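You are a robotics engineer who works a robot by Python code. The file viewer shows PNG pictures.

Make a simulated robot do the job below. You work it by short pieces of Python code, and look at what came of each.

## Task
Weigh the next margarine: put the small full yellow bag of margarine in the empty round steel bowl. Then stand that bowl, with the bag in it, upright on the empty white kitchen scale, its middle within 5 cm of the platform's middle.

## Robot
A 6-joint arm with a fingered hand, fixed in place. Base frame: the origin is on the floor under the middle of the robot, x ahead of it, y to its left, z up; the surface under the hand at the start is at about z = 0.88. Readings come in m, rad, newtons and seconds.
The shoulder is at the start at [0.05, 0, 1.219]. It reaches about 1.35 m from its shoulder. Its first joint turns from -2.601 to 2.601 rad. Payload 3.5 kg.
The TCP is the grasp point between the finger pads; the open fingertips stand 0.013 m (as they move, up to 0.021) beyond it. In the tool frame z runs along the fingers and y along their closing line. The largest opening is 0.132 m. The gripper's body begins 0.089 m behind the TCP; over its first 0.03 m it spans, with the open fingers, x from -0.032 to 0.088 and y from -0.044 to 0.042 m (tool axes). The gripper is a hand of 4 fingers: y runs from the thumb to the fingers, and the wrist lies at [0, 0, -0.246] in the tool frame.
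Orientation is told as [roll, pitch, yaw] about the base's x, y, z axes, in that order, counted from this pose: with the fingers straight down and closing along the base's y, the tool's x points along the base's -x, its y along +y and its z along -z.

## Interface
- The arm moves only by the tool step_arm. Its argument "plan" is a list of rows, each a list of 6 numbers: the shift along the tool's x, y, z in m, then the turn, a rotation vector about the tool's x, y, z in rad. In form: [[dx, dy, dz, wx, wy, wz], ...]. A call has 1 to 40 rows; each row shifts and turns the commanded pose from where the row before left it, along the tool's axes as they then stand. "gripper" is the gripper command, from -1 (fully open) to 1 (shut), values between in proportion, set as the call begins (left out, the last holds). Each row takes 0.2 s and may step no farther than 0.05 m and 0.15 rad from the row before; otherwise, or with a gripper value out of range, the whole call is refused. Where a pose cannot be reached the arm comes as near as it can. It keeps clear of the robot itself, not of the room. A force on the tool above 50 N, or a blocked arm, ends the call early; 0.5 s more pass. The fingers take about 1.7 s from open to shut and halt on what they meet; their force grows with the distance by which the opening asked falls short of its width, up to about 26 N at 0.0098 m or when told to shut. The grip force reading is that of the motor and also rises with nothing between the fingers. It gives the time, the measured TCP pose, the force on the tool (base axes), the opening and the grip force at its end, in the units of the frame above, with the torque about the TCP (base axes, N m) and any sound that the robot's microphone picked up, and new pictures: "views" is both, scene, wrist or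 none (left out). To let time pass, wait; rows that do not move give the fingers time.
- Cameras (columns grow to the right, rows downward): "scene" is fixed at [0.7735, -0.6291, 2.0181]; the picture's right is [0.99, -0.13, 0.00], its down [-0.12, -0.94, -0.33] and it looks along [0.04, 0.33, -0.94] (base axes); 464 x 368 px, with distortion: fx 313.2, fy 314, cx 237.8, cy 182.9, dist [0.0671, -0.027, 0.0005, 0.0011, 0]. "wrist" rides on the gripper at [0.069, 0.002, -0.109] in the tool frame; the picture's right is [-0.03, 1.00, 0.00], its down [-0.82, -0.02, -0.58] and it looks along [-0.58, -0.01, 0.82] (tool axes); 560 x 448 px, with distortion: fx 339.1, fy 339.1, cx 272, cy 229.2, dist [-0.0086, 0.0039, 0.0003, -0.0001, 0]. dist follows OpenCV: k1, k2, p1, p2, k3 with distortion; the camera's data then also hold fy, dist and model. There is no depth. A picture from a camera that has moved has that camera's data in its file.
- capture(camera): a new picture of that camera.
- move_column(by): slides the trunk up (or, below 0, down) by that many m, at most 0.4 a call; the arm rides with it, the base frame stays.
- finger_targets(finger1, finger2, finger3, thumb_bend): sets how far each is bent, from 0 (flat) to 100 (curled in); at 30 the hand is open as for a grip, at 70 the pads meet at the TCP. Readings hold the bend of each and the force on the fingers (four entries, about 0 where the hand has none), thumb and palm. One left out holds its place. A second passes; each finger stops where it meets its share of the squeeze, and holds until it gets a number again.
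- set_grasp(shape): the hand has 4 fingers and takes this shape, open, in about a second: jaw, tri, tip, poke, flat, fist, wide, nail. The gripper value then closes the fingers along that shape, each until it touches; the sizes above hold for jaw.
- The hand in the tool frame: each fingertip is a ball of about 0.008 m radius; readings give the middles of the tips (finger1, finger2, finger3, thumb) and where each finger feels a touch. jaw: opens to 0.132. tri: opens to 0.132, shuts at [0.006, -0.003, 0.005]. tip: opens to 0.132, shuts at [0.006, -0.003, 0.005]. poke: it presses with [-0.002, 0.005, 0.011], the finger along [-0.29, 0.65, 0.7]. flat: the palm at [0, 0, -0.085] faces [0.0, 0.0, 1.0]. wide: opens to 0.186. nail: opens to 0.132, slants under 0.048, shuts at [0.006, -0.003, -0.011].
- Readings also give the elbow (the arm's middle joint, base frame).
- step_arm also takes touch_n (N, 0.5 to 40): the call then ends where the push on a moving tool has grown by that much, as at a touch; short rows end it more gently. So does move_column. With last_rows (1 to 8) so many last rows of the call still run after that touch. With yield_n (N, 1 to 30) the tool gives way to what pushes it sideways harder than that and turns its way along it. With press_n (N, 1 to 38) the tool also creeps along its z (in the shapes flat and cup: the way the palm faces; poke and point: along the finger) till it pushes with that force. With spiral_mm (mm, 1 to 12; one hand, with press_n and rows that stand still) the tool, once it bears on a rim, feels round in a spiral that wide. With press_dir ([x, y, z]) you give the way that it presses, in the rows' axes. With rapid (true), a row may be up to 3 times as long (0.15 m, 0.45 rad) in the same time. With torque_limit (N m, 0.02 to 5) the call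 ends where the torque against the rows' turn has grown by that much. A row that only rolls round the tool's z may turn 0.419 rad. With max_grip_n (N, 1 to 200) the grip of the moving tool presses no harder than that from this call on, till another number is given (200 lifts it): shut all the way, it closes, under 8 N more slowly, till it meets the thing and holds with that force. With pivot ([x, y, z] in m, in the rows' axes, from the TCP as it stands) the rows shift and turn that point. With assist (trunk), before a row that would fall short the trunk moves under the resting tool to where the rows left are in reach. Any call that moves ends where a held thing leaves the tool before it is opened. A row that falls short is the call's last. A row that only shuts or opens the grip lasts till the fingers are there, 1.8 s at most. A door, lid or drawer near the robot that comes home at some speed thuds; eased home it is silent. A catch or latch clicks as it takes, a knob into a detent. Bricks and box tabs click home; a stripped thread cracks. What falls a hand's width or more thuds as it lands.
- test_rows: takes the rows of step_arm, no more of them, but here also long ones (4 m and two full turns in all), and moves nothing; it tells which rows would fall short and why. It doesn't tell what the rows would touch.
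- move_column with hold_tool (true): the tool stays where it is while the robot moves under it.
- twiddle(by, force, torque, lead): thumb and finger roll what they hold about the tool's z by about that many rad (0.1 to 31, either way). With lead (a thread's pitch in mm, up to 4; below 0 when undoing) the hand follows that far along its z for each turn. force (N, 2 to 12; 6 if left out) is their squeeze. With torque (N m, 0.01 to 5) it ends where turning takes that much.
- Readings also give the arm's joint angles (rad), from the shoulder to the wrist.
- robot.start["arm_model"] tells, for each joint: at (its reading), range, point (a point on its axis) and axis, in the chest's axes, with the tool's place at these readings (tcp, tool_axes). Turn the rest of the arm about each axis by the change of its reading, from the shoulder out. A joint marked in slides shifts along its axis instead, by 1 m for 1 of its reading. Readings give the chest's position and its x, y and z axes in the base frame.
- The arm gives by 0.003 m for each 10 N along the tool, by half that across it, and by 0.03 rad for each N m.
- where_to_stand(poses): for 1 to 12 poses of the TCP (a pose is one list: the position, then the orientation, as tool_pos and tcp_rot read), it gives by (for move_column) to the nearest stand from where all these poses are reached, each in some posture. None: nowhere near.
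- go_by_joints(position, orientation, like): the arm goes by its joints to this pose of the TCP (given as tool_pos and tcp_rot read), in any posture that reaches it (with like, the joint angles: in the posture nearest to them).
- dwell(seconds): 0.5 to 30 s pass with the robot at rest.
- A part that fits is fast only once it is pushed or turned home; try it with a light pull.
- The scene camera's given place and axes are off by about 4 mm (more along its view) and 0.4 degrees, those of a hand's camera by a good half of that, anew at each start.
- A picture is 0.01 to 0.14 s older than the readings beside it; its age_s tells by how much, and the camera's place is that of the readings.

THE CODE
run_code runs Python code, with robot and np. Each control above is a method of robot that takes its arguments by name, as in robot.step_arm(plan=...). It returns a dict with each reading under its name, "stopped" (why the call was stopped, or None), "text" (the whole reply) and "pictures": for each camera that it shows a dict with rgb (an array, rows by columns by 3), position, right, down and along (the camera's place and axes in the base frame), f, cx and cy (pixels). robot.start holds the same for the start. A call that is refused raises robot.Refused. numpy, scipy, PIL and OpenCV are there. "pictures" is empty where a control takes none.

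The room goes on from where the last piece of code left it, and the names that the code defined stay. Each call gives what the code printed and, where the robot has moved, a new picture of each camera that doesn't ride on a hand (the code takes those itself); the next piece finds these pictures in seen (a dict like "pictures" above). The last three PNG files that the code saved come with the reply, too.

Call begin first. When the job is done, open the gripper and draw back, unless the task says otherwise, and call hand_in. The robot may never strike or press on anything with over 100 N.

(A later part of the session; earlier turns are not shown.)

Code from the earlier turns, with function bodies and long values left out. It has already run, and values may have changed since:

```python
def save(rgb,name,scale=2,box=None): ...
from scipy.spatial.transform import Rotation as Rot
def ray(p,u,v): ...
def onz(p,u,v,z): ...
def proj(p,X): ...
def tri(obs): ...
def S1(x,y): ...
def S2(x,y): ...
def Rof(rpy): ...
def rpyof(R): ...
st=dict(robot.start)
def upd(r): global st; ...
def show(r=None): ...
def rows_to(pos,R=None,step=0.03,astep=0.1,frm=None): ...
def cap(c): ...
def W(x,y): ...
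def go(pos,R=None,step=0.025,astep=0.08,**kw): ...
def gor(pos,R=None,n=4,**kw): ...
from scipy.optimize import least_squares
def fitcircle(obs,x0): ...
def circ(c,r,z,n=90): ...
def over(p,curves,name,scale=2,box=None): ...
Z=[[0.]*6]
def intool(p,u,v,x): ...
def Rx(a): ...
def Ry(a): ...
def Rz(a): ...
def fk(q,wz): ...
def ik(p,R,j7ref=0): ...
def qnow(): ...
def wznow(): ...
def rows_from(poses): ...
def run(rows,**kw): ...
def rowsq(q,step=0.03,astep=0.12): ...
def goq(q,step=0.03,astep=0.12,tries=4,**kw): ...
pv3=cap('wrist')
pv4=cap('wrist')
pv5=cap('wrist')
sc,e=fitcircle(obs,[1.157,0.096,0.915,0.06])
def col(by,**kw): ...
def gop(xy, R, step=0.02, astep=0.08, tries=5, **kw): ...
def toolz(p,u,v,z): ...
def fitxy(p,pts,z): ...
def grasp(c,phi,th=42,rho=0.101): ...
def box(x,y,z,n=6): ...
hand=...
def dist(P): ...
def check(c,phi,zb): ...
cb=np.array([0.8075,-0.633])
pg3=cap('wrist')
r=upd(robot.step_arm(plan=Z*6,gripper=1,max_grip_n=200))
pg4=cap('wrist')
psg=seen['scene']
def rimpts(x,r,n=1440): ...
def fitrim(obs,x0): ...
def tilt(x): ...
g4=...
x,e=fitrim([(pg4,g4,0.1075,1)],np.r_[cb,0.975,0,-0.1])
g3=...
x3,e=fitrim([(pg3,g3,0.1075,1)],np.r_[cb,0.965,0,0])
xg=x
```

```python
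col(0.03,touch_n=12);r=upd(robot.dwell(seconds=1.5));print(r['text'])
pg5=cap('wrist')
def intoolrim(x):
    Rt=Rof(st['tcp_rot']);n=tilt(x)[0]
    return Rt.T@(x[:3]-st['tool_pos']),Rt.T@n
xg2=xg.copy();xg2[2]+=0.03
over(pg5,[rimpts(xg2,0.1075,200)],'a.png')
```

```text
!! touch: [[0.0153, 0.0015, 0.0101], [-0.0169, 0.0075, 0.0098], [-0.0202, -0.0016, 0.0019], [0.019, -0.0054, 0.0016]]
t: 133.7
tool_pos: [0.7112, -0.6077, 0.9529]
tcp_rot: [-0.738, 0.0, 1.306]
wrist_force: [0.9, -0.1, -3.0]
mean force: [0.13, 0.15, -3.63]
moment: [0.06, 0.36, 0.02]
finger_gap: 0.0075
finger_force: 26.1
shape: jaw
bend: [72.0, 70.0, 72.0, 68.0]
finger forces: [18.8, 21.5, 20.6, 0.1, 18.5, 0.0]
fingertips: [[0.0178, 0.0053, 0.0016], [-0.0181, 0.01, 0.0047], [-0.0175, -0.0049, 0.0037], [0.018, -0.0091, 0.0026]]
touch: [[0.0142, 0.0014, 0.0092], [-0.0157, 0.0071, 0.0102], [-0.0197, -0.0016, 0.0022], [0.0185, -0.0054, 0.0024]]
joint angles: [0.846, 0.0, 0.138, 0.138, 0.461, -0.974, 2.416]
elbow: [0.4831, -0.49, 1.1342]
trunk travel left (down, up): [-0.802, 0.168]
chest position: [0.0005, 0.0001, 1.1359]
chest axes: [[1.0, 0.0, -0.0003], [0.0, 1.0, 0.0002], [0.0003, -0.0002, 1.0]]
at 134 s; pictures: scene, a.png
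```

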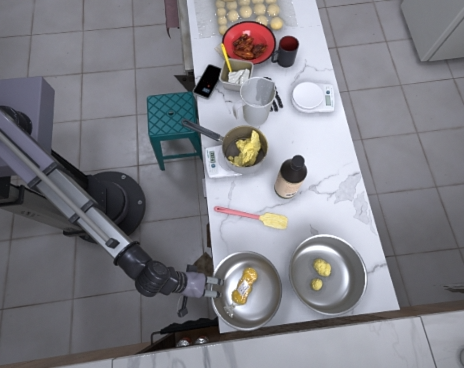

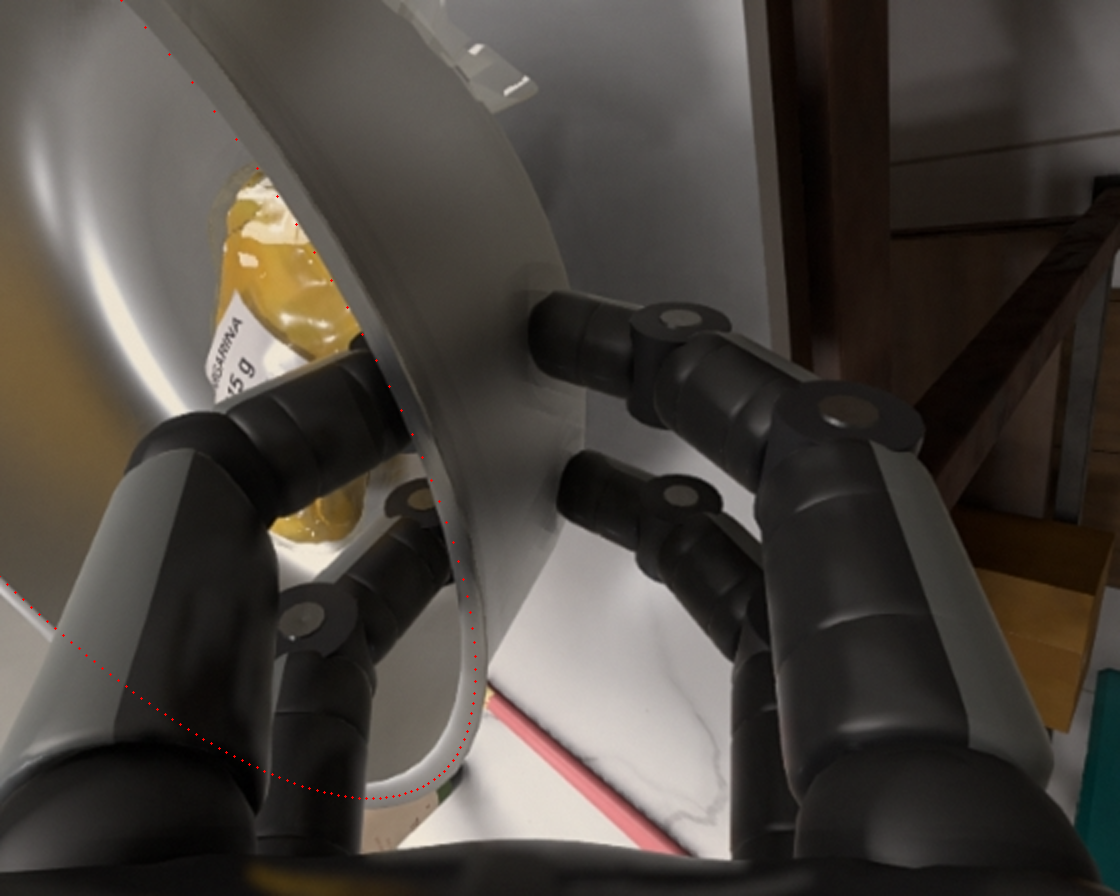

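```python
g5=[np.array(W(*a)) for a in [(140,0),(210,100),(284,198),(354,300),(404,390),(447,500),(474,620),(471,712),(440,772),(380,797),(30,615),(5,590)]]
x5,e=fitrim([(pg5,g5,0.1075,1)],xg2);print(x5,e,tilt(x5))
cT,nT=intoolrim(x5);print(cT,nT)
def setB(cT,nT):
    global RB,cB
    u=-cT-(-cT@nT)*nT;u/=np.linalg.norm(u)   # from the bowl's axis to the TCP
    RB=np.c_[u,np.cross(nT,u),nT];cB=cT-0.083*nT  # bottom centre in tool frame
setB(cT,nT);print(RB,cB, RB.T@-cB)
def hold(c,phi,tl=0):
    Rw=Rz(np.radians(phi))@Ry(np.radians(tl));R=Rw@RB.T
    return np.array(c)-R@cB,R,Rw
bowlP=np.r_[circ((0,0),0.112,0.083),circ((0,0),0.1,0.04),circ((0,0),0.093,0.01),circ((0,0),0.075,0.)]
def check2(c,phi,tl=0,wz=None,zb=None):
    p,R,Rw=hold(np.r_[c[:2],0],phi,tl);q,w=ik(p,R)
    if zb is None: zb=wz-w
    p=p+[0,0,zb]
    return q.round(2),'wz',round(w+zb,3),'zb',round(zb,3),dist(hand@R.T+p),dist(bowlP@Rw.T+np.r_[c[:2],zb])
way=[(0.808,-0.630,165),(1.0,-0.57,165),(1.20,-0.45,168),(1.28,-0.31,175),(1.29,-0.16,195),(1.23,-0.01,218),(1.158,0.093,235)]
for tl in [0,6]:
  for a,b in zip(way[:-1],way[1:]):
    for s in [0,0.33,0.66]:
        v=np.array(a)*(1-s)+np.array(b)*s;print(v,*check2(v[:2],v[2],tl,wz=1.302))
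for ph in [228,232,236,240,245]: print(ph,*check2((1.158,0.093),ph,0,zb=0.91))
```

```text
[ 0.7953 -0.6218  1.0195 -0.0758 -0.2589] 2.921535123745284 (array([-0.2558,  0.0749,  0.9638]), np.float64(15.456702400666115), np.float64(163.6800171954339))
[-0.0084 -0.1075  0.0078] [-0.0053 -0.4513 -0.8923]
[[ 0.082   0.9966 -0.0053]
 [ 0.8891 -0.0756 -0.4513]
 [-0.4502  0.0323 -0.8923]] [-0.008  -0.0701  0.0819] [ 0.0998 -0.      0.0414]
[  0.808  -0.63  165.   ] [-0.8   0.8   0.22 -1.15  2.64] wz 1.302 zb 1.041 ('big', np.float64(0.216)) ('big', np.float64(0.076))
[  0.8714  -0.6102 165.    ] [-0.72  0.83  0.19 -1.14  2.72] wz 1.302 zb 1.041 ('big', np.float64(0.163)) ('big', np.float64(0.056))
[  0.9347  -0.5904 165.    ] [-0.66  0.86  0.16 -1.13  2.79] wz 1.302 zb 1.041 ('big', np.float64(0.121)) ('big', np.float64(0.056))
[  1.    -0.57 165.  ] [-0.6   0.9   0.13 -1.12  2.86] wz 1.302 zb 1.041 ('big', np.float64(0.094)) ('big', np.float64(0.056))
[  1.066   -0.5304 165.99  ] [-0.53  0.94  0.1  -1.11  2.92] wz 1.302 zb 1.041 ('big', np.float64(0.077)) ('big', np.float64(0.056))
[  1.132   -0.4908 166.98  ] [-0.46  0.98  0.08 -1.11  2.97] wz 1.302 zb 1.041 ('big', np.float64(0.076)) ('big', np.float64(0.056))
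[  1.2   -0.45 168.  ] [-0.4   1.03  0.06 -1.11  3.02] wz 1.302 zb 1.041 ('cap', np.float64(0.06)) ('big', np.float64(0.056))
[  1.2264  -0.4038 170.31  ] [-0.36  1.03  0.06 -1.11  3.02] wz 1.302 zb 1.041 ('cap', np.float64(0.042)) ('big', np.float64(0.078))
[  1.2528  -0.3576 172.62  ] [-0.31  1.05  0.06 -1.11  3.03] wz 1.302 zb 1.041 ('cap', np.float64(0.046)) ('bottle', np.float64(0.113))
[  1.28  -0.31 175.  ] [-0.27  1.06  0.06 -1.11  3.03] wz 1.302 zb 1.041 ('cap', np.float64(0.06)) ('bottle', np.float64(0.129))
[  1.2833  -0.2605 181.6   ] [-0.25  1.05  0.1  -1.11  2.93] wz 1.302 zb 1.041 ('cap', np.float64(0.06)) ('bottle', np.float64(0.131))
[  1.2866  -0.211  188.2   ] [-0.22  1.05  0.15 -1.12  2.83] wz 1.302 zb 1.041 ('cap', np.float64(0.068)) ('bottle', np.float64(0.141))
[  1.29  -0.16 195.  ] [-0.2   1.05  0.19 -1.14  2.72] wz 1.302 zb 1.041 ('cap', np.float64(0.081)) ('bottle', np.float64(0.16))
[  1.2702  -0.1105 202.59  ] [-0.18  1.04  0.24 -1.16  2.6 ] wz 1.302 zb 1.041 ('cap', np.float64(0.081)) ('bottle', np.float64(0.165))
[  1.2504  -0.061  210.18  ] [-0.16  1.03  0.28 -1.19  2.49] wz 1.302 zb 1.041 ('cap', np.float64(0.088)) ('jug', np.float64(0.172))
[  1.23  -0.01 218.  ] [-0.13  1.02  0.32 -1.23  2.37] wz 1.302 zb 1.041 ('cap', np.float64(0.103)) ('jug', np.float64(0.139))
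[  1.2062   0.024  223.61  ] [-0.12  1.    0.35 -1.25  2.29] wz 1.302 zb 1.041 ('jug', np.float64(0.111)) ('jug', np.float64(0.112))
[  1.1825   0.058  229.22  ] [-0.1   0.99  0.37 -1.28  2.21] wz 1.302 zb 1.041 ('jug', np.float64(0.087)) ('jug', np.float64(0.088))
[  0.808  -0.63  165.   ] [-0.81  0.77  0.3  -1.07  2.6 ] wz 1.302 zb 1.064 ('big', np.float64(0.226)) ('big', np.float64(0.103))
[  0.8714  -0.6102 165.    ] [-0.74  0.8   0.26 -1.05  2.68] wz 1.302 zb 1.064 ('big', np.float64(0.175)) ('big', np.float64(0.085))
[  0.9347  -0.5904 165.    ] [-0.67  0.84  0.22 -1.04  2.76] wz 1.302 zb 1.064 ('big', np.float64(0.136)) ('big', np.float64(0.08))
[  1.    -0.57 165.  ] [-0.61  0.88  0.18 -1.02  2.83] wz 1.302 zb 1.064 ('big', np.float64(0.105)) ('big', np.float64(0.073))
[  1.066   -0.5304 165.99  ] [-0.53  0.92  0.15 -1.01  2.9 ] wz 1.302 zb 1.064 ('big', np.float64(0.089)) ('big', np.float64(0.071))
[  1.132   -0.4908 166.98  ] [-0.47  0.96  0.11 -1.01  2.95] wz 1.302 zb 1.064 ('big', np.float64(0.088)) ('big', np.float64(0.071))
[  1.2   -0.45 168.  ] [-0.4   1.    0.09 -1.    3.01] wz 1.302 zb 1.064 ('cap', np.float64(0.057)) ('big', np.float64(0.075))
[  1.2264  -0.4038 170.31  ] [-0.36  1.01  0.08 -1.    3.01] wz 1.302 zb 1.064 ('cap', np.float64(0.037)) ('big', np.float64(0.094))
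[  1.2528  -0.3576 172.62  ] [-0.32  1.02  0.08 -1.    3.01] wz 1.302 zb 1.064 ('cap', np.float64(0.038)) ('bottle', np.float64(0.108))
[  1.28  -0.31 175.  ] [-0.28  1.03  0.08 -1.    3.01] wz 1.302 zb 1.064 ('cap', np.float64(0.049)) ('bottle', np.float64(0.124))
[  1.2833  -0.2605 181.6   ] [-0.25  1.03  0.14 -1.01  2.9 ] wz 1.302 zb 1.064 ('cap', np.float64(0.05)) ('bottle', np.float64(0.126))
[  1.2866  -0.211  188.2   ] [-0.23  1.03  0.2  -1.03  2.8 ] wz 1.302 zb 1.064 ('cap', np.float64(0.056)) ('bottle', np.float64(0.136))
[  1.29  -0.16 195.  ] [-0.21  1.03  0.25 -1.05  2.69] wz 1.302 zb 1.064 ('cap', np.float64(0.07)) ('bottle', np.float64(0.154))
[  1.2702  -0.1105 202.59  ] [-0.19  1.02  0.31 -1.08  2.56] wz 1.302 zb 1.064 ('cap', np.float64(0.071)) ('bottle', np.float64(0.159))
[  1.2504  -0.061  210.18  ] [-0.17  1.01  0.37 -1.12  2.44] wz 1.302 zb 1.064 ('cap', np.float64(0.076)) ('bottle', np.float64(0.172))
[  1.23  -0.01 218.  ] [-0.15  1.    0.42 -1.16  2.33] wz 1.302 zb 1.064 ('cap', np.float64(0.088)) ('jug', np.float64(0.141))
[  1.2062   0.024  223.61  ] [-0.14  0.99  0.45 -1.2   2.24] wz 1.302 zb 1.064 ('cap', np.float64(0.097)) ('jug', np.float64(0.115))
[  1.1825   0.058  229.22  ] [-0.12  0.98  0.47 -1.24  2.17] wz 1.302 zb 1.064 ('jug', np.float64(0.089)) ('jug', np.float64(0.091))
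228 [-0.06  0.96  0.36 -1.26  2.27] wz 1.171 zb 0.91 ('jug', np.float64(0.016)) ('spout', np.float64(0.046))
232 [-0.07  0.97  0.38 -1.29  2.19] wz 1.171 zb 0.91 ('jug', np.float64(0.03)) ('spout', np.float64(0.046))
236 [-0.08  0.99  0.4  -1.32  2.12] wz 1.171 zb 0.91 ('jug', np.float64(0.043)) ('spout', np.float64(0.046))
240 [-0.09  1.    0.42 -1.35  2.05] wz 1.171 zb 0.91 ('jug', np.float64(0.056)) ('spout', np.float64(0.046))
245 [-0.09  1.02  0.43 -1.39  1.96] wz 1.171 zb 0.91 ('jug', np.float64(0.071)) ('spout', np.float64(0.046))
at 134 s; pictures: none, as the robot has not moved
```

```python
way=[(0.82,-0.61,168),(1.0,-0.57,174),(1.22,-0.47,180),(1.285,-0.33,188),(1.29,-0.16,203),(1.23,-0.01,223),(1.158,0.093,243)]
for a,b in zip(way[:-1],way[1:]):
    for s in [0,0.33,0.66]:
        v=np.array(a)*(1-s)+np.array(b)*s;print(v,*check2(v[:2],v[2],2,wz=1.302))
def bowlnow():
    R=Rof(st['tcp_rot']);Rw=R@RB;c=np.array(st['tool_pos'])+R@cB
    return c,np.degrees(np.arctan2(Rw[1,0],Rw[0,0]))%360,np.degrees(np.arcsin(-Rw[2,0])),np.degrees(np.arcsin(-Rw[2,1]))
def goB(c,phi,tl=0,**kw):
    p,R,_=hold(np.r_[c[:2],0],phi,tl)
    kw.setdefault('step',0.015);kw.setdefault('astep',0.04)
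    return gop(p[:2],R,**kw)
def run(rows,**kw):
    for i in range(0,len(rows),40):
        r=upd(robot.step_arm(plan=rows[i:i+40],**kw))
        for l in r['text'].split('\n'):
            if any(k in l for k in ['reach','sound','heard','short']): print('!!',l)
        if r['stopped']: print('STOPPED',r['stopped']);return False
        if 'out of reach' in r['text']: return False
    return True
print(bowlnow())
col(0.08);col(st['trunk travel left (down, up)'][1]-0.002);show()
goB(way[0],way[0][2],2);show();print(bowlnow())
pg6=cap('wrist')
def rimnow():
    R=Rof(st['tcp_rot']);return circ((0,0),0.1075,0.083,200)@(R@RB).T+np.array(st['tool_pos'])+R@cB
over(pg6,[rimnow()],'a.png')
```

```text
[  0.82  -0.61 168.  ] [-0.79  0.79  0.26 -1.14  2.59] wz 1.302 zb 1.048 ('big', np.float64(0.212)) ('big', np.float64(0.078))
[  0.8794  -0.5968 169.98  ] [-0.73  0.83  0.25 -1.13  2.61] wz 1.302 zb 1.048 ('big', np.float64(0.165)) ('big', np.float64(0.065))
[  0.9388  -0.5836 171.96  ] [-0.68  0.87  0.25 -1.13  2.63] wz 1.302 zb 1.048 ('big', np.float64(0.126)) ('big', np.float64(0.064))
[  1.    -0.57 174.  ] [-0.63  0.91  0.24 -1.12  2.64] wz 1.302 zb 1.048 ('big', np.float64(0.096)) ('big', np.float64(0.061))
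[  1.0726  -0.537  175.98  ] [-0.57  0.95  0.23 -1.12  2.67] wz 1.302 zb 1.048 ('big', np.float64(0.08)) ('big', np.float64(0.061))
[  1.1452  -0.504  177.96  ] [-0.51  1.    0.21 -1.11  2.7 ] wz 1.302 zb 1.048 ('big', np.float64(0.08)) ('big', np.float64(0.061))
[  1.22  -0.47 180.  ] [-0.45  1.06  0.2  -1.11  2.72] wz 1.302 zb 1.048 ('big', np.float64(0.08)) ('big', np.float64(0.062))
[  1.2414  -0.4238 182.64  ] [-0.41  1.06  0.21 -1.11  2.72] wz 1.302 zb 1.048 ('cap', np.float64(0.085)) ('big', np.float64(0.08))
[  1.2629  -0.3776 185.28  ] [-0.37  1.07  0.21 -1.11  2.71] wz 1.302 zb 1.048 ('cap', np.float64(0.064)) ('big', np.float64(0.112))
[  1.285  -0.33  188.   ] [-0.33  1.08  0.21 -1.11  2.7 ] wz 1.302 zb 1.048 ('cap', np.float64(0.06)) ('bottle', np.float64(0.135))
[  1.2866  -0.2739 192.95  ] [-0.3   1.07  0.24 -1.12  2.65] wz 1.302 zb 1.048 ('cap', np.float64(0.058)) ('bottle', np.float64(0.132))
[  1.2883  -0.2178 197.9   ] [-0.26  1.06  0.26 -1.14  2.59] wz 1.302 zb 1.048 ('cap', np.float64(0.067)) ('bottle', np.float64(0.14))
[  1.29  -0.16 203.  ] [-0.23  1.06  0.28 -1.15  2.54] wz 1.302 zb 1.048 ('cap', np.float64(0.079)) ('bottle', np.float64(0.158))
[  1.2702  -0.1105 209.6   ] [-0.2   1.05  0.32 -1.18  2.44] wz 1.302 zb 1.048 ('cap', np.float64(0.081)) ('bottle', np.float64(0.162))
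[  1.2504  -0.061  216.2   ] [-0.18  1.03  0.36 -1.21  2.35] wz 1.302 zb 1.048 ('cap', np.float64(0.087)) ('jug', np.float64(0.172))
[  1.23  -0.01 223.  ] [-0.15  1.03  0.39 -1.24  2.26] wz 1.302 zb 1.048 ('cap', np.float64(0.101)) ('jug', np.float64(0.14))
[  1.2062   0.024  229.6   ] [-0.14  1.02  0.42 -1.28  2.16] wz 1.302 zb 1.048 ('cap', np.float64(0.11)) ('jug', np.float64(0.113))
[  1.1825   0.058  236.2   ] [-0.12  1.01  0.44 -1.32  2.07] wz 1.302 zb 1.048 ('jug', np.float64(0.105)) ('jug', np.float64(0.09))
(array([ 0.8165, -0.628 ,  0.9395]), np.float64(169.70740554775549), np.float64(15.37530875383899), np.float64(-1.5462003172176122))
!! touch: [[0.0146, 0.002, 0.0087], [-0.0167, 0.007, 0.0101], [-0.02, -0.0012, 0.0024], [0.0196, -0.0039, 0.0023]]
!! touch: [[0.0151, 0.0018, 0.0086], [-0.0165, 0.0064, 0.0103], [-0.0199, -0.0012, 0.002], [0.0186, -0.005, 0.002]]
  stopped None;  t 136.7;  tool_pos [0.7099, -0.6082, 1.1197];  tcp_rot [-0.734, -0.001, 1.307];  wrist_force [-0.6, 0.6, -3.4];  moment [0.07, 0.35, 0.02];  finger_gap 0.0072;  finger_force 26.5;  finger forces [19.3, 21.8, 20.7, 0.0, 19.0, 0.1];  joint angles [0.845, 0.0, 0.138, 0.138, 0.459, -0.976, 2.419];  trunk travel left (down, up) [-0.968, 0.002];
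  stopped None;  t 138.4;  tool_pos [0.7216, -0.588, 1.0866];  tcp_rot [-0.505, -0.008, 1.278];  wrist_force [0.0, 0.3, -4.4];  moment [0.05, 0.32, 0.03];  finger_gap 0.0072;  finger_force 26.4;  finger forces [19.0, 21.4, 21.2, 0.0, 19.0, 0.0];  joint angles [0.785, 0.0, 0.154, 0.154, 0.262, -1.136, 2.592];  trunk travel left (down, up) [-0.968, 0.002];
(array([ 0.8206, -0.6092,  1.0489]), np.float64(167.91450700134953), np.float64(2.1091934767436653), np.float64(-0.020440982984917082))
at 138 s; pictures: scene, a.png
```

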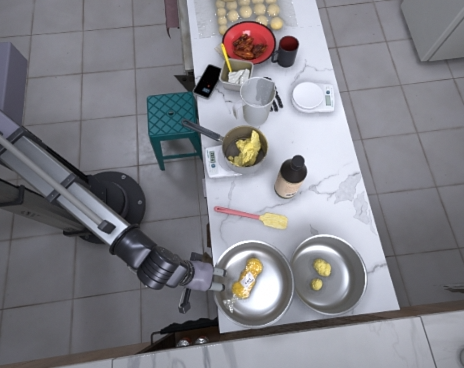

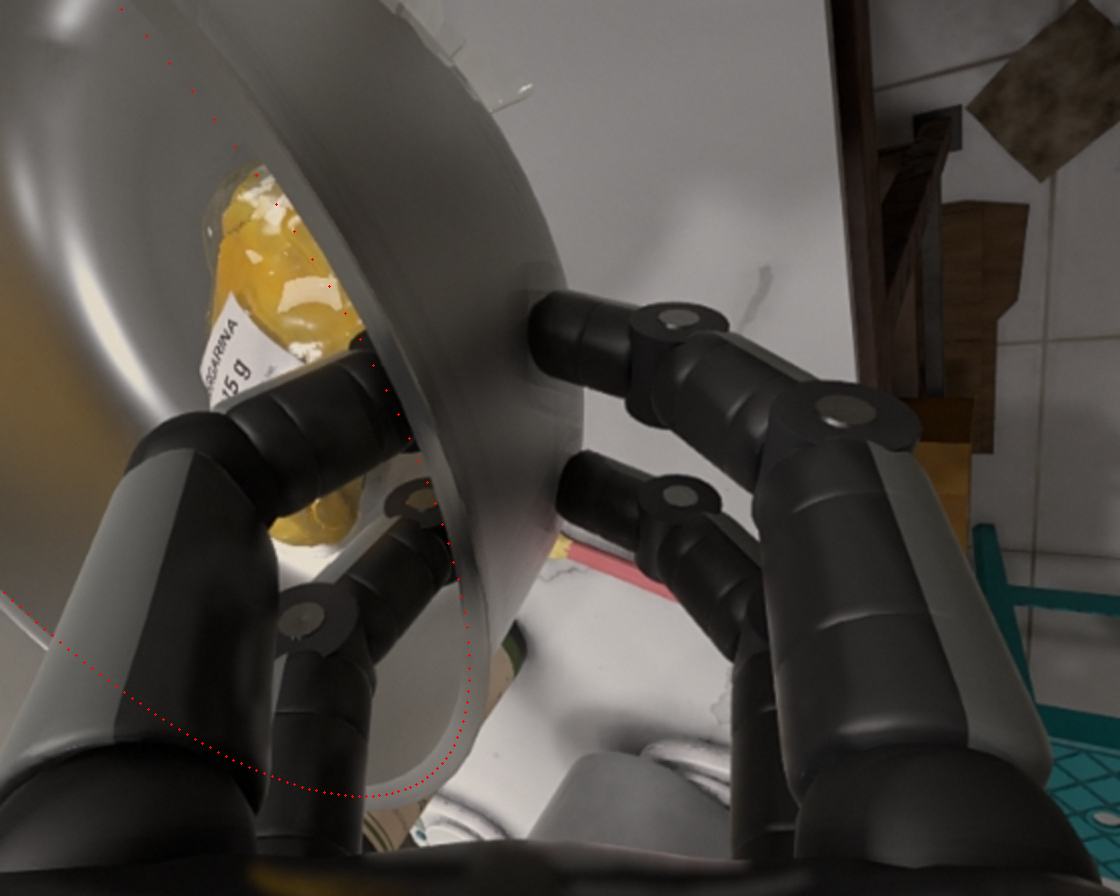

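```python
for w_ in way[1:3]:
    ok=goB(w_,w_[2],2);show();print(bowlnow())
    if not ok: break
pg7=cap('wrist');over(pg7,[rimnow()],'a.png')
```

```text
stopped None;  t 141.5;  tool_pos [0.8983, -0.5592, 1.087];  tcp_rot [-0.506, -0.006, 1.384];  wrist_force [-0.2, -0.2, -3.5];  moment [0.01, 0.34, -0.02];  finger_gap 0.007;  finger_force 26.1;  finger forces [19.2, 21.7, 21.5, 0.0, 19.1, 0.0];  joint angles [0.634, 0.0, 0.213, 0.213, 0.239, -1.121, 2.641];  trunk travel left (down, up) [-0.968, 0.002];
(array([ 0.999 , -0.5699,  1.0494]), np.float64(173.99188692254788), np.float64(2.1569212934367465), np.float64(-0.13933309483320824))
  stopped None;  t 145.1;  tool_pos [1.1203, -0.4718, 1.0873];  tcp_rot [-0.504, -0.012, 1.485];  wrist_force [0.3, -0.4, -2.4];  moment [-0.01, 0.36, 0.02];  finger_gap 0.0072;  finger_force 26.0;  finger forces [19.0, 22.1, 21.8, 0.0, 19.1, 0.0];  joint angles [0.454, 0.0, 0.29, 0.29, 0.206, -1.108, 2.728];  trunk travel left (down, up) [-0.968, 0.002];
(array([ 1.2216, -0.4721,  1.0495]), np.float64(179.76679970066087), np.float64(2.0708172608029876), np.float64(0.21265927930775091))
at 145 s; pictures: scene, a.png
```

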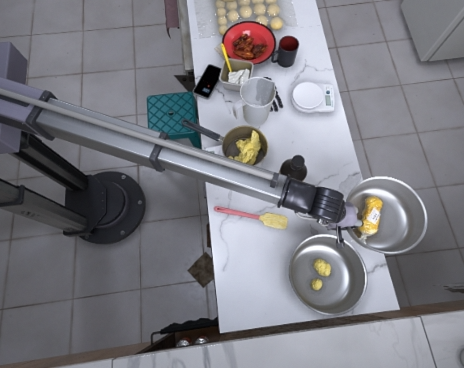

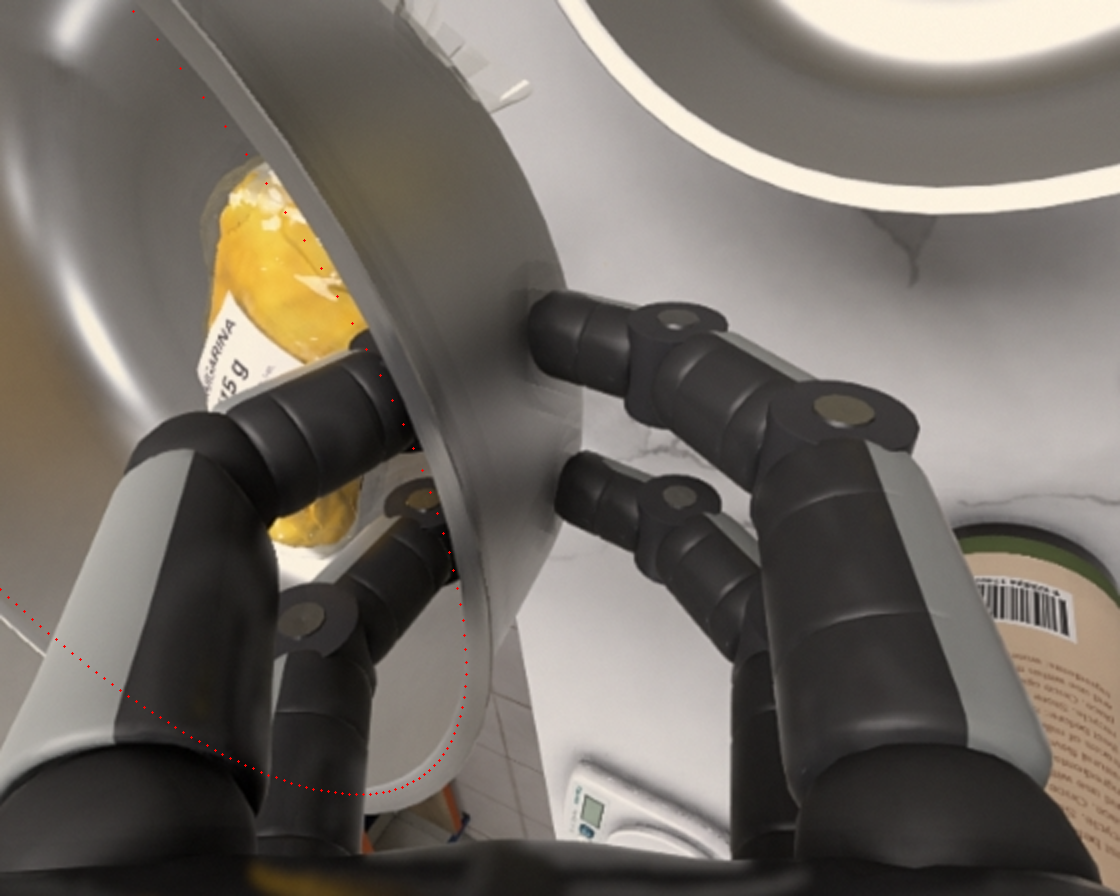

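```python
for w_ in way[3:]:
    ok=goB(w_,w_[2],2);show();print(bowlnow())
    if not ok: break
pg8=cap('wrist');over(pg8,[rimnow(),circ(sc,sc[3],sc[2])],'a.png')
ps8=cap('scene');over(ps8,[rimnow(),circ(sc,sc[3],sc[2])],'b.png',5,(200,20,400,210))
```

```text
stopped None;  t 147.5;  tool_pos [1.185, -0.3399, 1.0864];  tcp_rot [-0.504, -0.013, 1.63];  wrist_force [-0.3, -0.4, -4.0];  moment [-0.06, 0.34, -0.01];  finger_gap 0.0075;  finger_force 25.3;  finger forces [19.8, 22.2, 21.5, 0.0, 20.0, 0.1];  joint angles [0.332, 0.0, 0.297, 0.297, 0.22, -1.114, 2.7];  trunk travel left (down, up) [-0.968, 0.002];
(array([ 1.2852, -0.3255,  1.0486]), np.float64(188.07262058883384), np.float64(2.0754935873200657), np.float64(0.26976319203985605))
  stopped None;  t 150.0;  tool_pos [1.1961, -0.2034, 1.0877];  tcp_rot [-0.502, -0.01, 1.887];  wrist_force [0.6, -0.6, -4.0];  moment [-0.12, 0.3, 0.01];  finger_gap 0.0075;  finger_force 26.2;  finger forces [19.7, 22.3, 21.4, 0.0, 19.9, 0.0];  joint angles [0.229, 0.0, 0.291, 0.291, 0.284, -1.15, 2.538];  trunk travel left (down, up) [-0.968, 0.002];
(array([ 1.2893, -0.1641,  1.0497]), np.float64(202.80464153474406), np.float64(1.9472558051810045), np.float64(0.10782191095081416))
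  stopped None;  t 152.2;  tool_pos [1.1551, -0.0775, 1.0861];  tcp_rot [-0.501, -0.005, 2.245];  wrist_force [0.3, -0.5, -4.2];  moment [-0.24, 0.24, 0.0];  finger_gap 0.0076;  finger_force 25.7;  finger forces [19.4, 22.6, 21.4, 0.0, 20.0, 0.1];  joint angles [0.15, 0.0, 0.272, 0.272, 0.384, -1.241, 2.255];  trunk travel left (down, up) [-0.968, 0.002];
(array([ 1.2287, -0.0082,  1.048 ]), np.float64(223.3263107644518), np.float64(1.8667176939844252), np.float64(-0.17301116585576798))
  stopped None;  t 154.3;  tool_pos [1.1119, 0.0038, 1.0881];  tcp_rot [-0.506, -0.01, 2.587];  wrist_force [0.3, 0.3, -4.1];  moment [-0.36, 0.15, 0.01];  finger_gap 0.0074;  finger_force 26.0;  finger forces [19.0, 23.3, 22.0, 0.0, 19.8, 0.0];  joint angles [0.098, 0.0, 0.264, 0.264, 0.466, -1.365, 1.981];  trunk travel left (down, up) [-0.968, 0.002];
(array([1.158 , 0.094 , 1.0505]), np.float64(242.91006939912268), np.float64(2.1756612043899577), np.float64(0.08908288183828512))
at 154 s; pictures: scene, a.png, b.png
```

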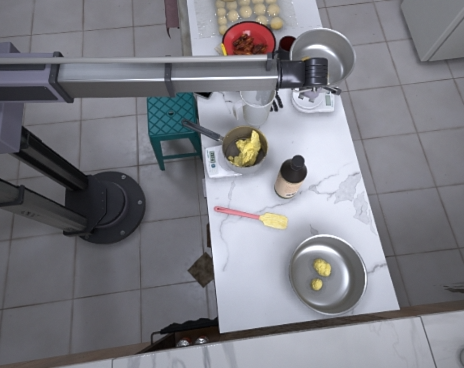

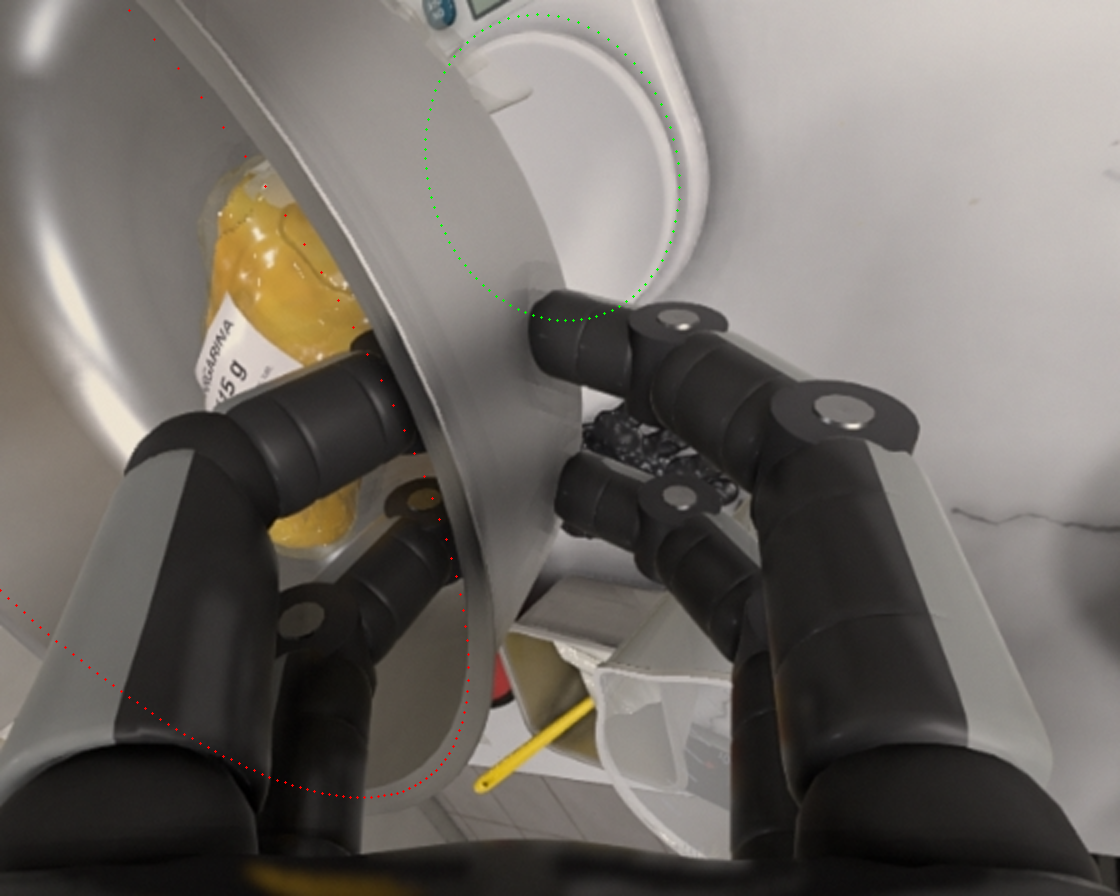

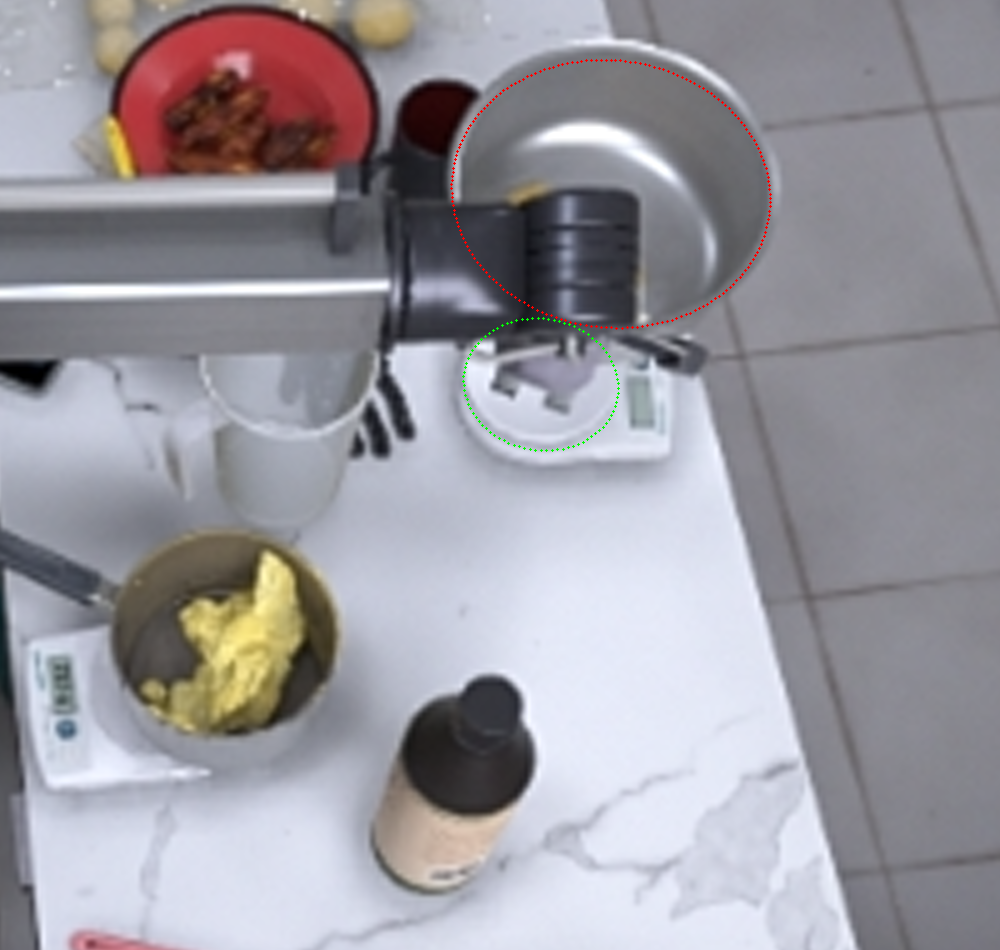

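```python
g8=[np.array(W(*a)) for a in [(155,0),(225,100),(295,198),(364,300),(414,390),(456,500),(481,620),(477,715),(445,778),(380,802),(30,635),(5,615)]]
c_,ph_,_,_=bowlnow()
x8,e=fitrim([(pg8,g8,0.1075,1)],np.r_[c_+[0,0,0.083],0,0]);print(x8,e,tilt(x8))
op=[W(*a) for a in [(470,48),(530,29),(590,43),(645,100),(676,190),(665,255),(635,300)]]
print(fitxy(pg8,op,0.910),fitxy(pg8,op,0.914))
obs=[(pv3,[W(*a) for a in [(280,468),(300,422),(340,398),(385,391),(425,408),(441,445),(425,487),(385,513),(340,520),(298,505)]]),
     (pv4,[W(*a) for a in [(317,680),(335,625),(380,585),(435,571),(490,594),(517,655),(503,715),(460,756),(405,768),(345,742)]]),
     (pv5,[W(*a) for a in [(425,820),(440,760),(485,708),(550,689),(615,713),(658,770),(670,830)]]),(pg8,op)]
print(fitcircle(obs,sc))
over(pg8,[rimpts(x8,0.1075,200)],'a.png');over(ps8,[rimpts(x8,0.1075,200)],'b.png',8,(270,15,380,115))
```

```text
[ 1.1566  0.087   1.1361  0.0556 -0.0302] 2.2566068014278127 (array([-0.0302, -0.0555,  0.998 ]), np.float64(3.622878792339976), np.float64(-118.51890393830223))
(array([1.1547, 0.0969, 0.0635]), np.float64(0.0006449967500724157)) (array([1.1545, 0.0943, 0.0626]), np.float64(0.0006354765028163678))
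(array([1.156 , 0.0926, 0.913 , 0.0625]), np.float64(0.002746580992949929))
at 154 s; pictures: a.png, b.png
```

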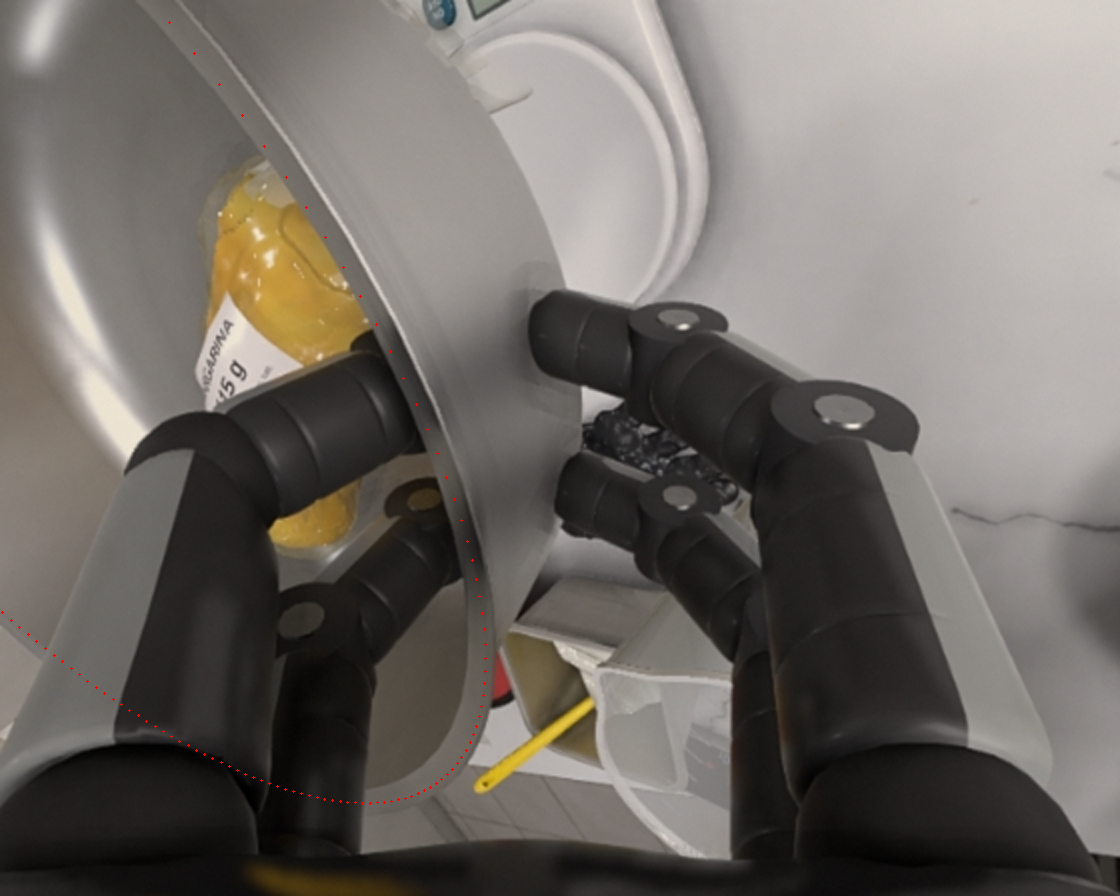

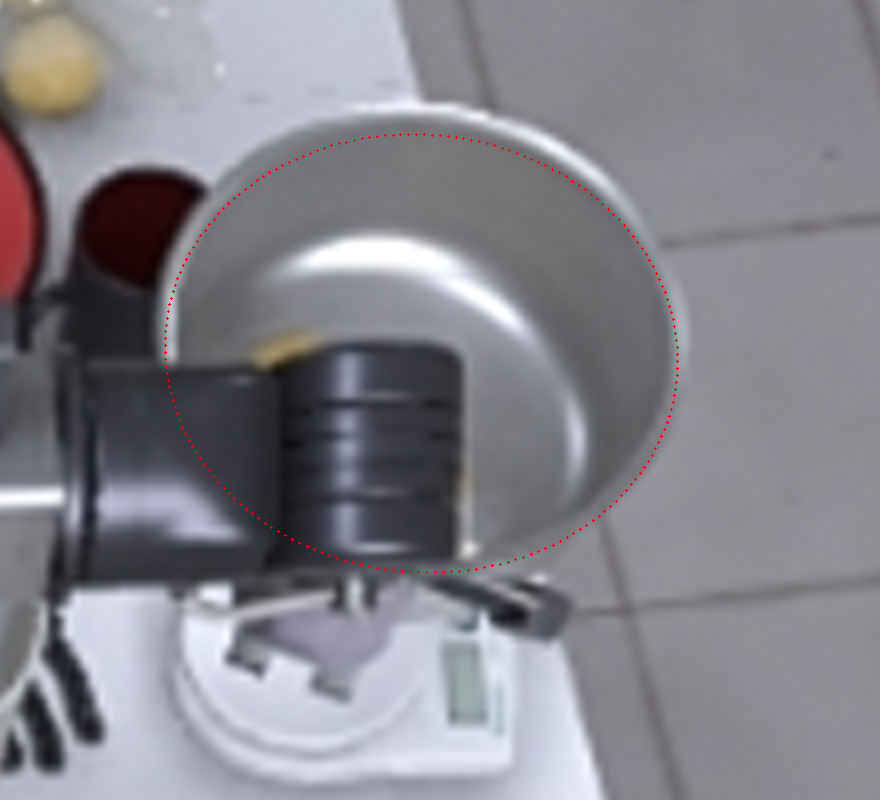

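```python
cT,nT=intoolrim(x8);setB(cT,nT);print(bowlnow())
print(check2((1.155,0.093),243,0.5,zb=0.912))
goB((1.155,0.093),243,0.5,step=0.004,astep=0.015);print(bowlnow())
r=upd(robot.dwell(seconds=0.8));print(r['mean force'],r['moment'])
col(0.955-bowlnow()[0][2],touch_n=3);show();print(bowlnow())
pg9=cap('wrist');over(pg9,[rimnow(),circ((1.156,0.093),0.0625,0.912)],'a.png')
ps9=cap('scene');over(ps9,[rimnow(),circ((1.156,0.093),0.0625,0.912)],'b.png',5,(200,20,400,210))
```

```text
(array([1.1591, 0.0916, 1.0533]), np.float64(241.7619532395293), np.float64(3.6228353822645016), np.float64(-0.017711558532248498))
(array([-0.09,  1.01,  0.41, -1.39,  1.98]), 'wz', np.float64(1.174), 'zb', 0.912, ('jug', np.float64(0.064)), ('spout', np.float64(0.043)))
(array([1.1521, 0.0918, 1.0421]), np.float64(243.04625211966803), np.float64(0.6993807088607819), np.float64(0.048852523814877896))
[-0.15, -0.22, -3.47] [-0.3, 0.15, -0.03]
!! touch: [[0.0141, 0.0022, 0.0098], [-0.0161, 0.0063, 0.0095], [-0.0203, -0.0013, 0.003], [0.0187, -0.0038, 0.0024]]
  stopped None;  t 161.8;  tool_pos [1.1086, 0.0045, 0.9965];  tcp_rot [-0.453, -0.008, 2.611];  wrist_force [-0.2, 0.5, -3.9];  moment [-0.33, 0.15, -0.01];  finger_gap 0.0075;  finger_force 25.6;  finger forces [18.9, 23.5, 22.2, 0.0, 19.6, 0.1];  joint angles [0.089, 0.0, 0.265, 0.265, 0.417, -1.388, 1.977];  trunk travel left (down, up) [-0.882, 0.088];
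(array([1.1527, 0.0917, 0.9565]), np.float64(243.16168060364248), np.float64(0.5850141805972071), np.float64(0.05597283959253092))
at 162 s; pictures: scene, a.png, b.png
```

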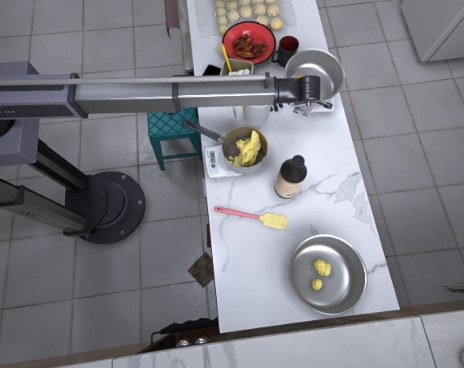

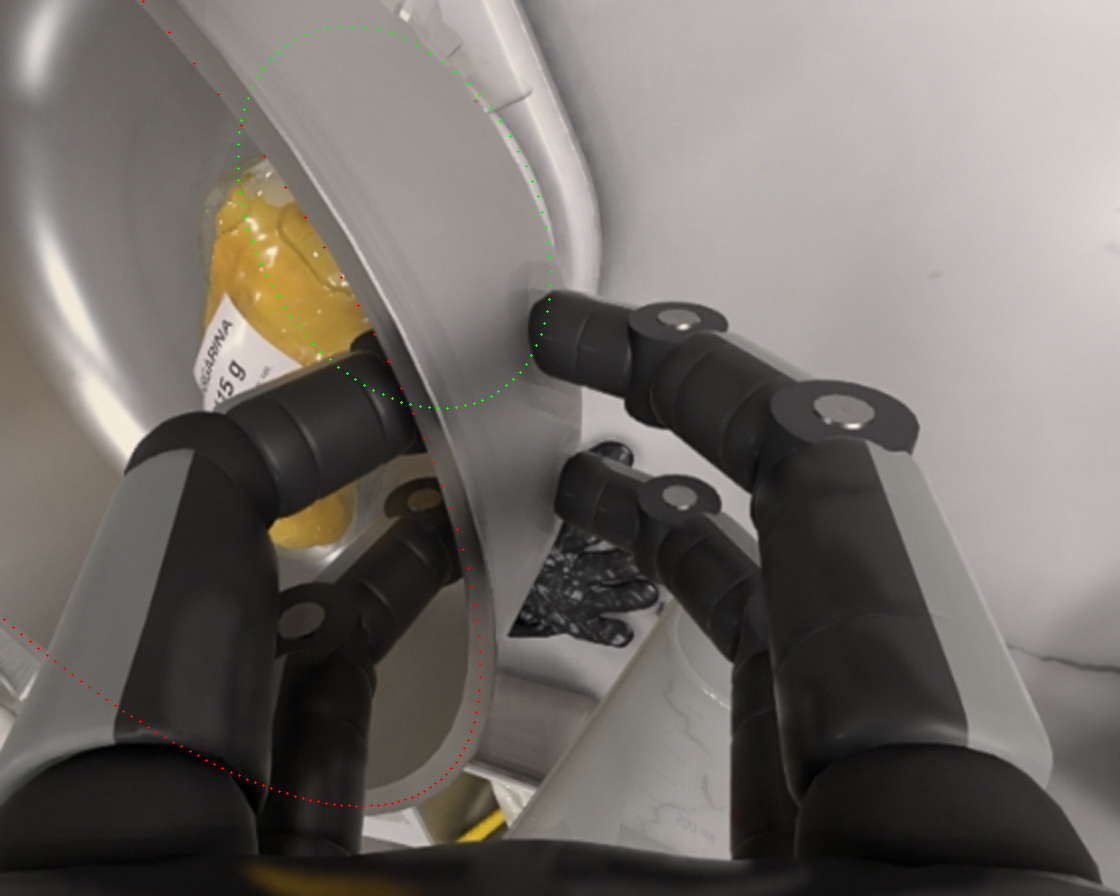

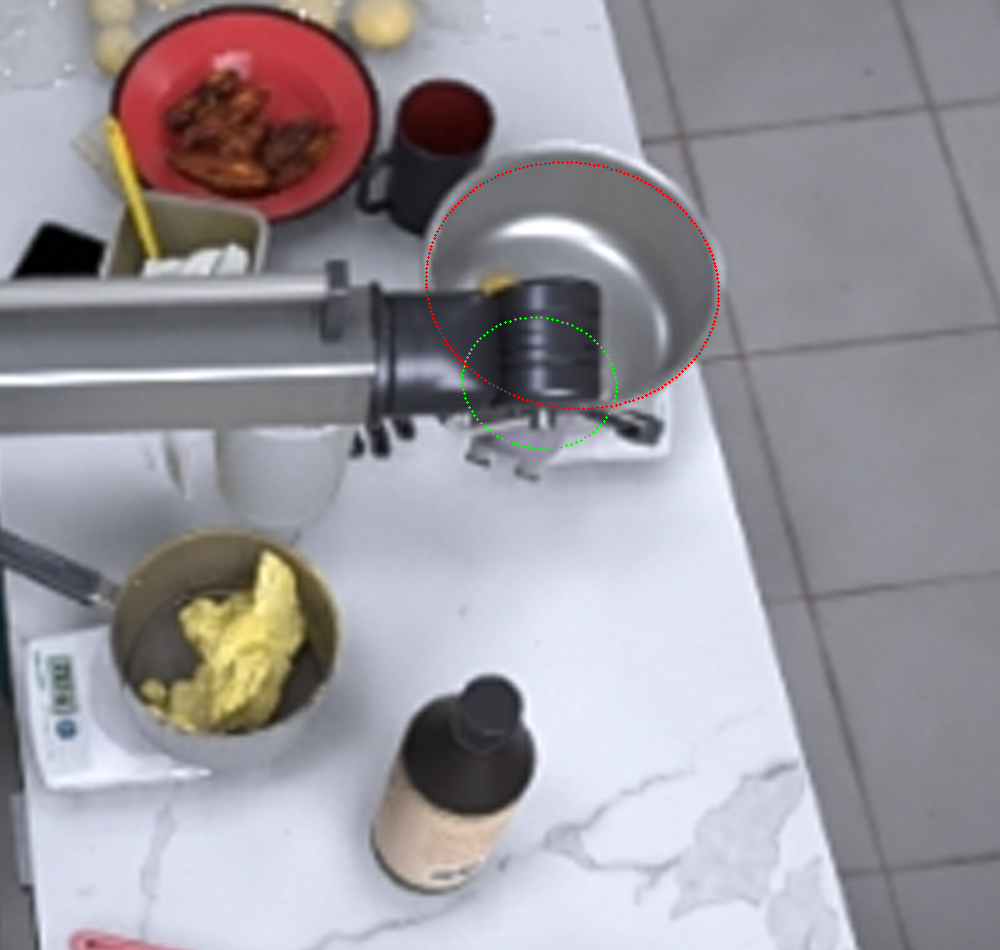

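```python
col(0.922-bowlnow()[0][2],touch_n=2.5);print(bowlnow())
for i in range(10):
    r=upd(robot.dwell(seconds=0.6));print(bowlnow()[0],r['mean force'],r['moment'])
    if r['mean force'][2]>-1.0 or bowlnow()[0][2]<0.90: break
    col(-0.002,touch_n=3)
pg10=cap('wrist');over(pg10,[rimnow(),circ((1.156,0.093),0.0625,0.912)],'a.png')
```

```text
!! touch: [[0.0152, 0.0021, 0.0087], [-0.0158, 0.0062, 0.009], [-0.0203, -0.0012, 0.0027], [0.0195, -0.0046, 0.002]]
(array([1.1532, 0.0914, 0.921 ]), np.float64(243.16168060364248), np.float64(0.5850141805972071), np.float64(0.05597283959253092))
[1.1531 0.0914 0.9211] [-0.15, -0.09, -3.41] [-0.29, 0.16, -0.01]
!! touch: [[0.0152, 0.002, 0.0076], [-0.0161, 0.006, 0.0084], [-0.02, -0.0004, 0.0028], [0.0183, -0.0043, 0.002]]
[1.1538 0.0922 0.9198] [0.28, -0.39, -3.22] [-0.28, 0.14, -0.03]
!! touch: [[0.015, 0.0017, 0.0074], [-0.0159, 0.0055, 0.0095], [-0.0201, -0.0011, 0.0033], [0.0193, -0.0038, 0.0021]]
[1.1534 0.0917 0.917 ] [-0.46, -0.3, -2.08] [-0.28, 0.08, 0.01]
!! touch: [[0.0159, 0.0013, 0.0069], [-0.0168, 0.0043, 0.0076], [-0.0202, 0.0003, 0.0018], [0.0185, -0.0044, 0.0019]]
STOPPED the force on the tool changed by as much as was asked; the commanded pose is now the measured one
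[1.1526 0.0907 0.9148] [-0.41, -0.42, -0.7] [-0.24, 0.02, 0.0]
at 170 s; pictures: scene, a.png
```

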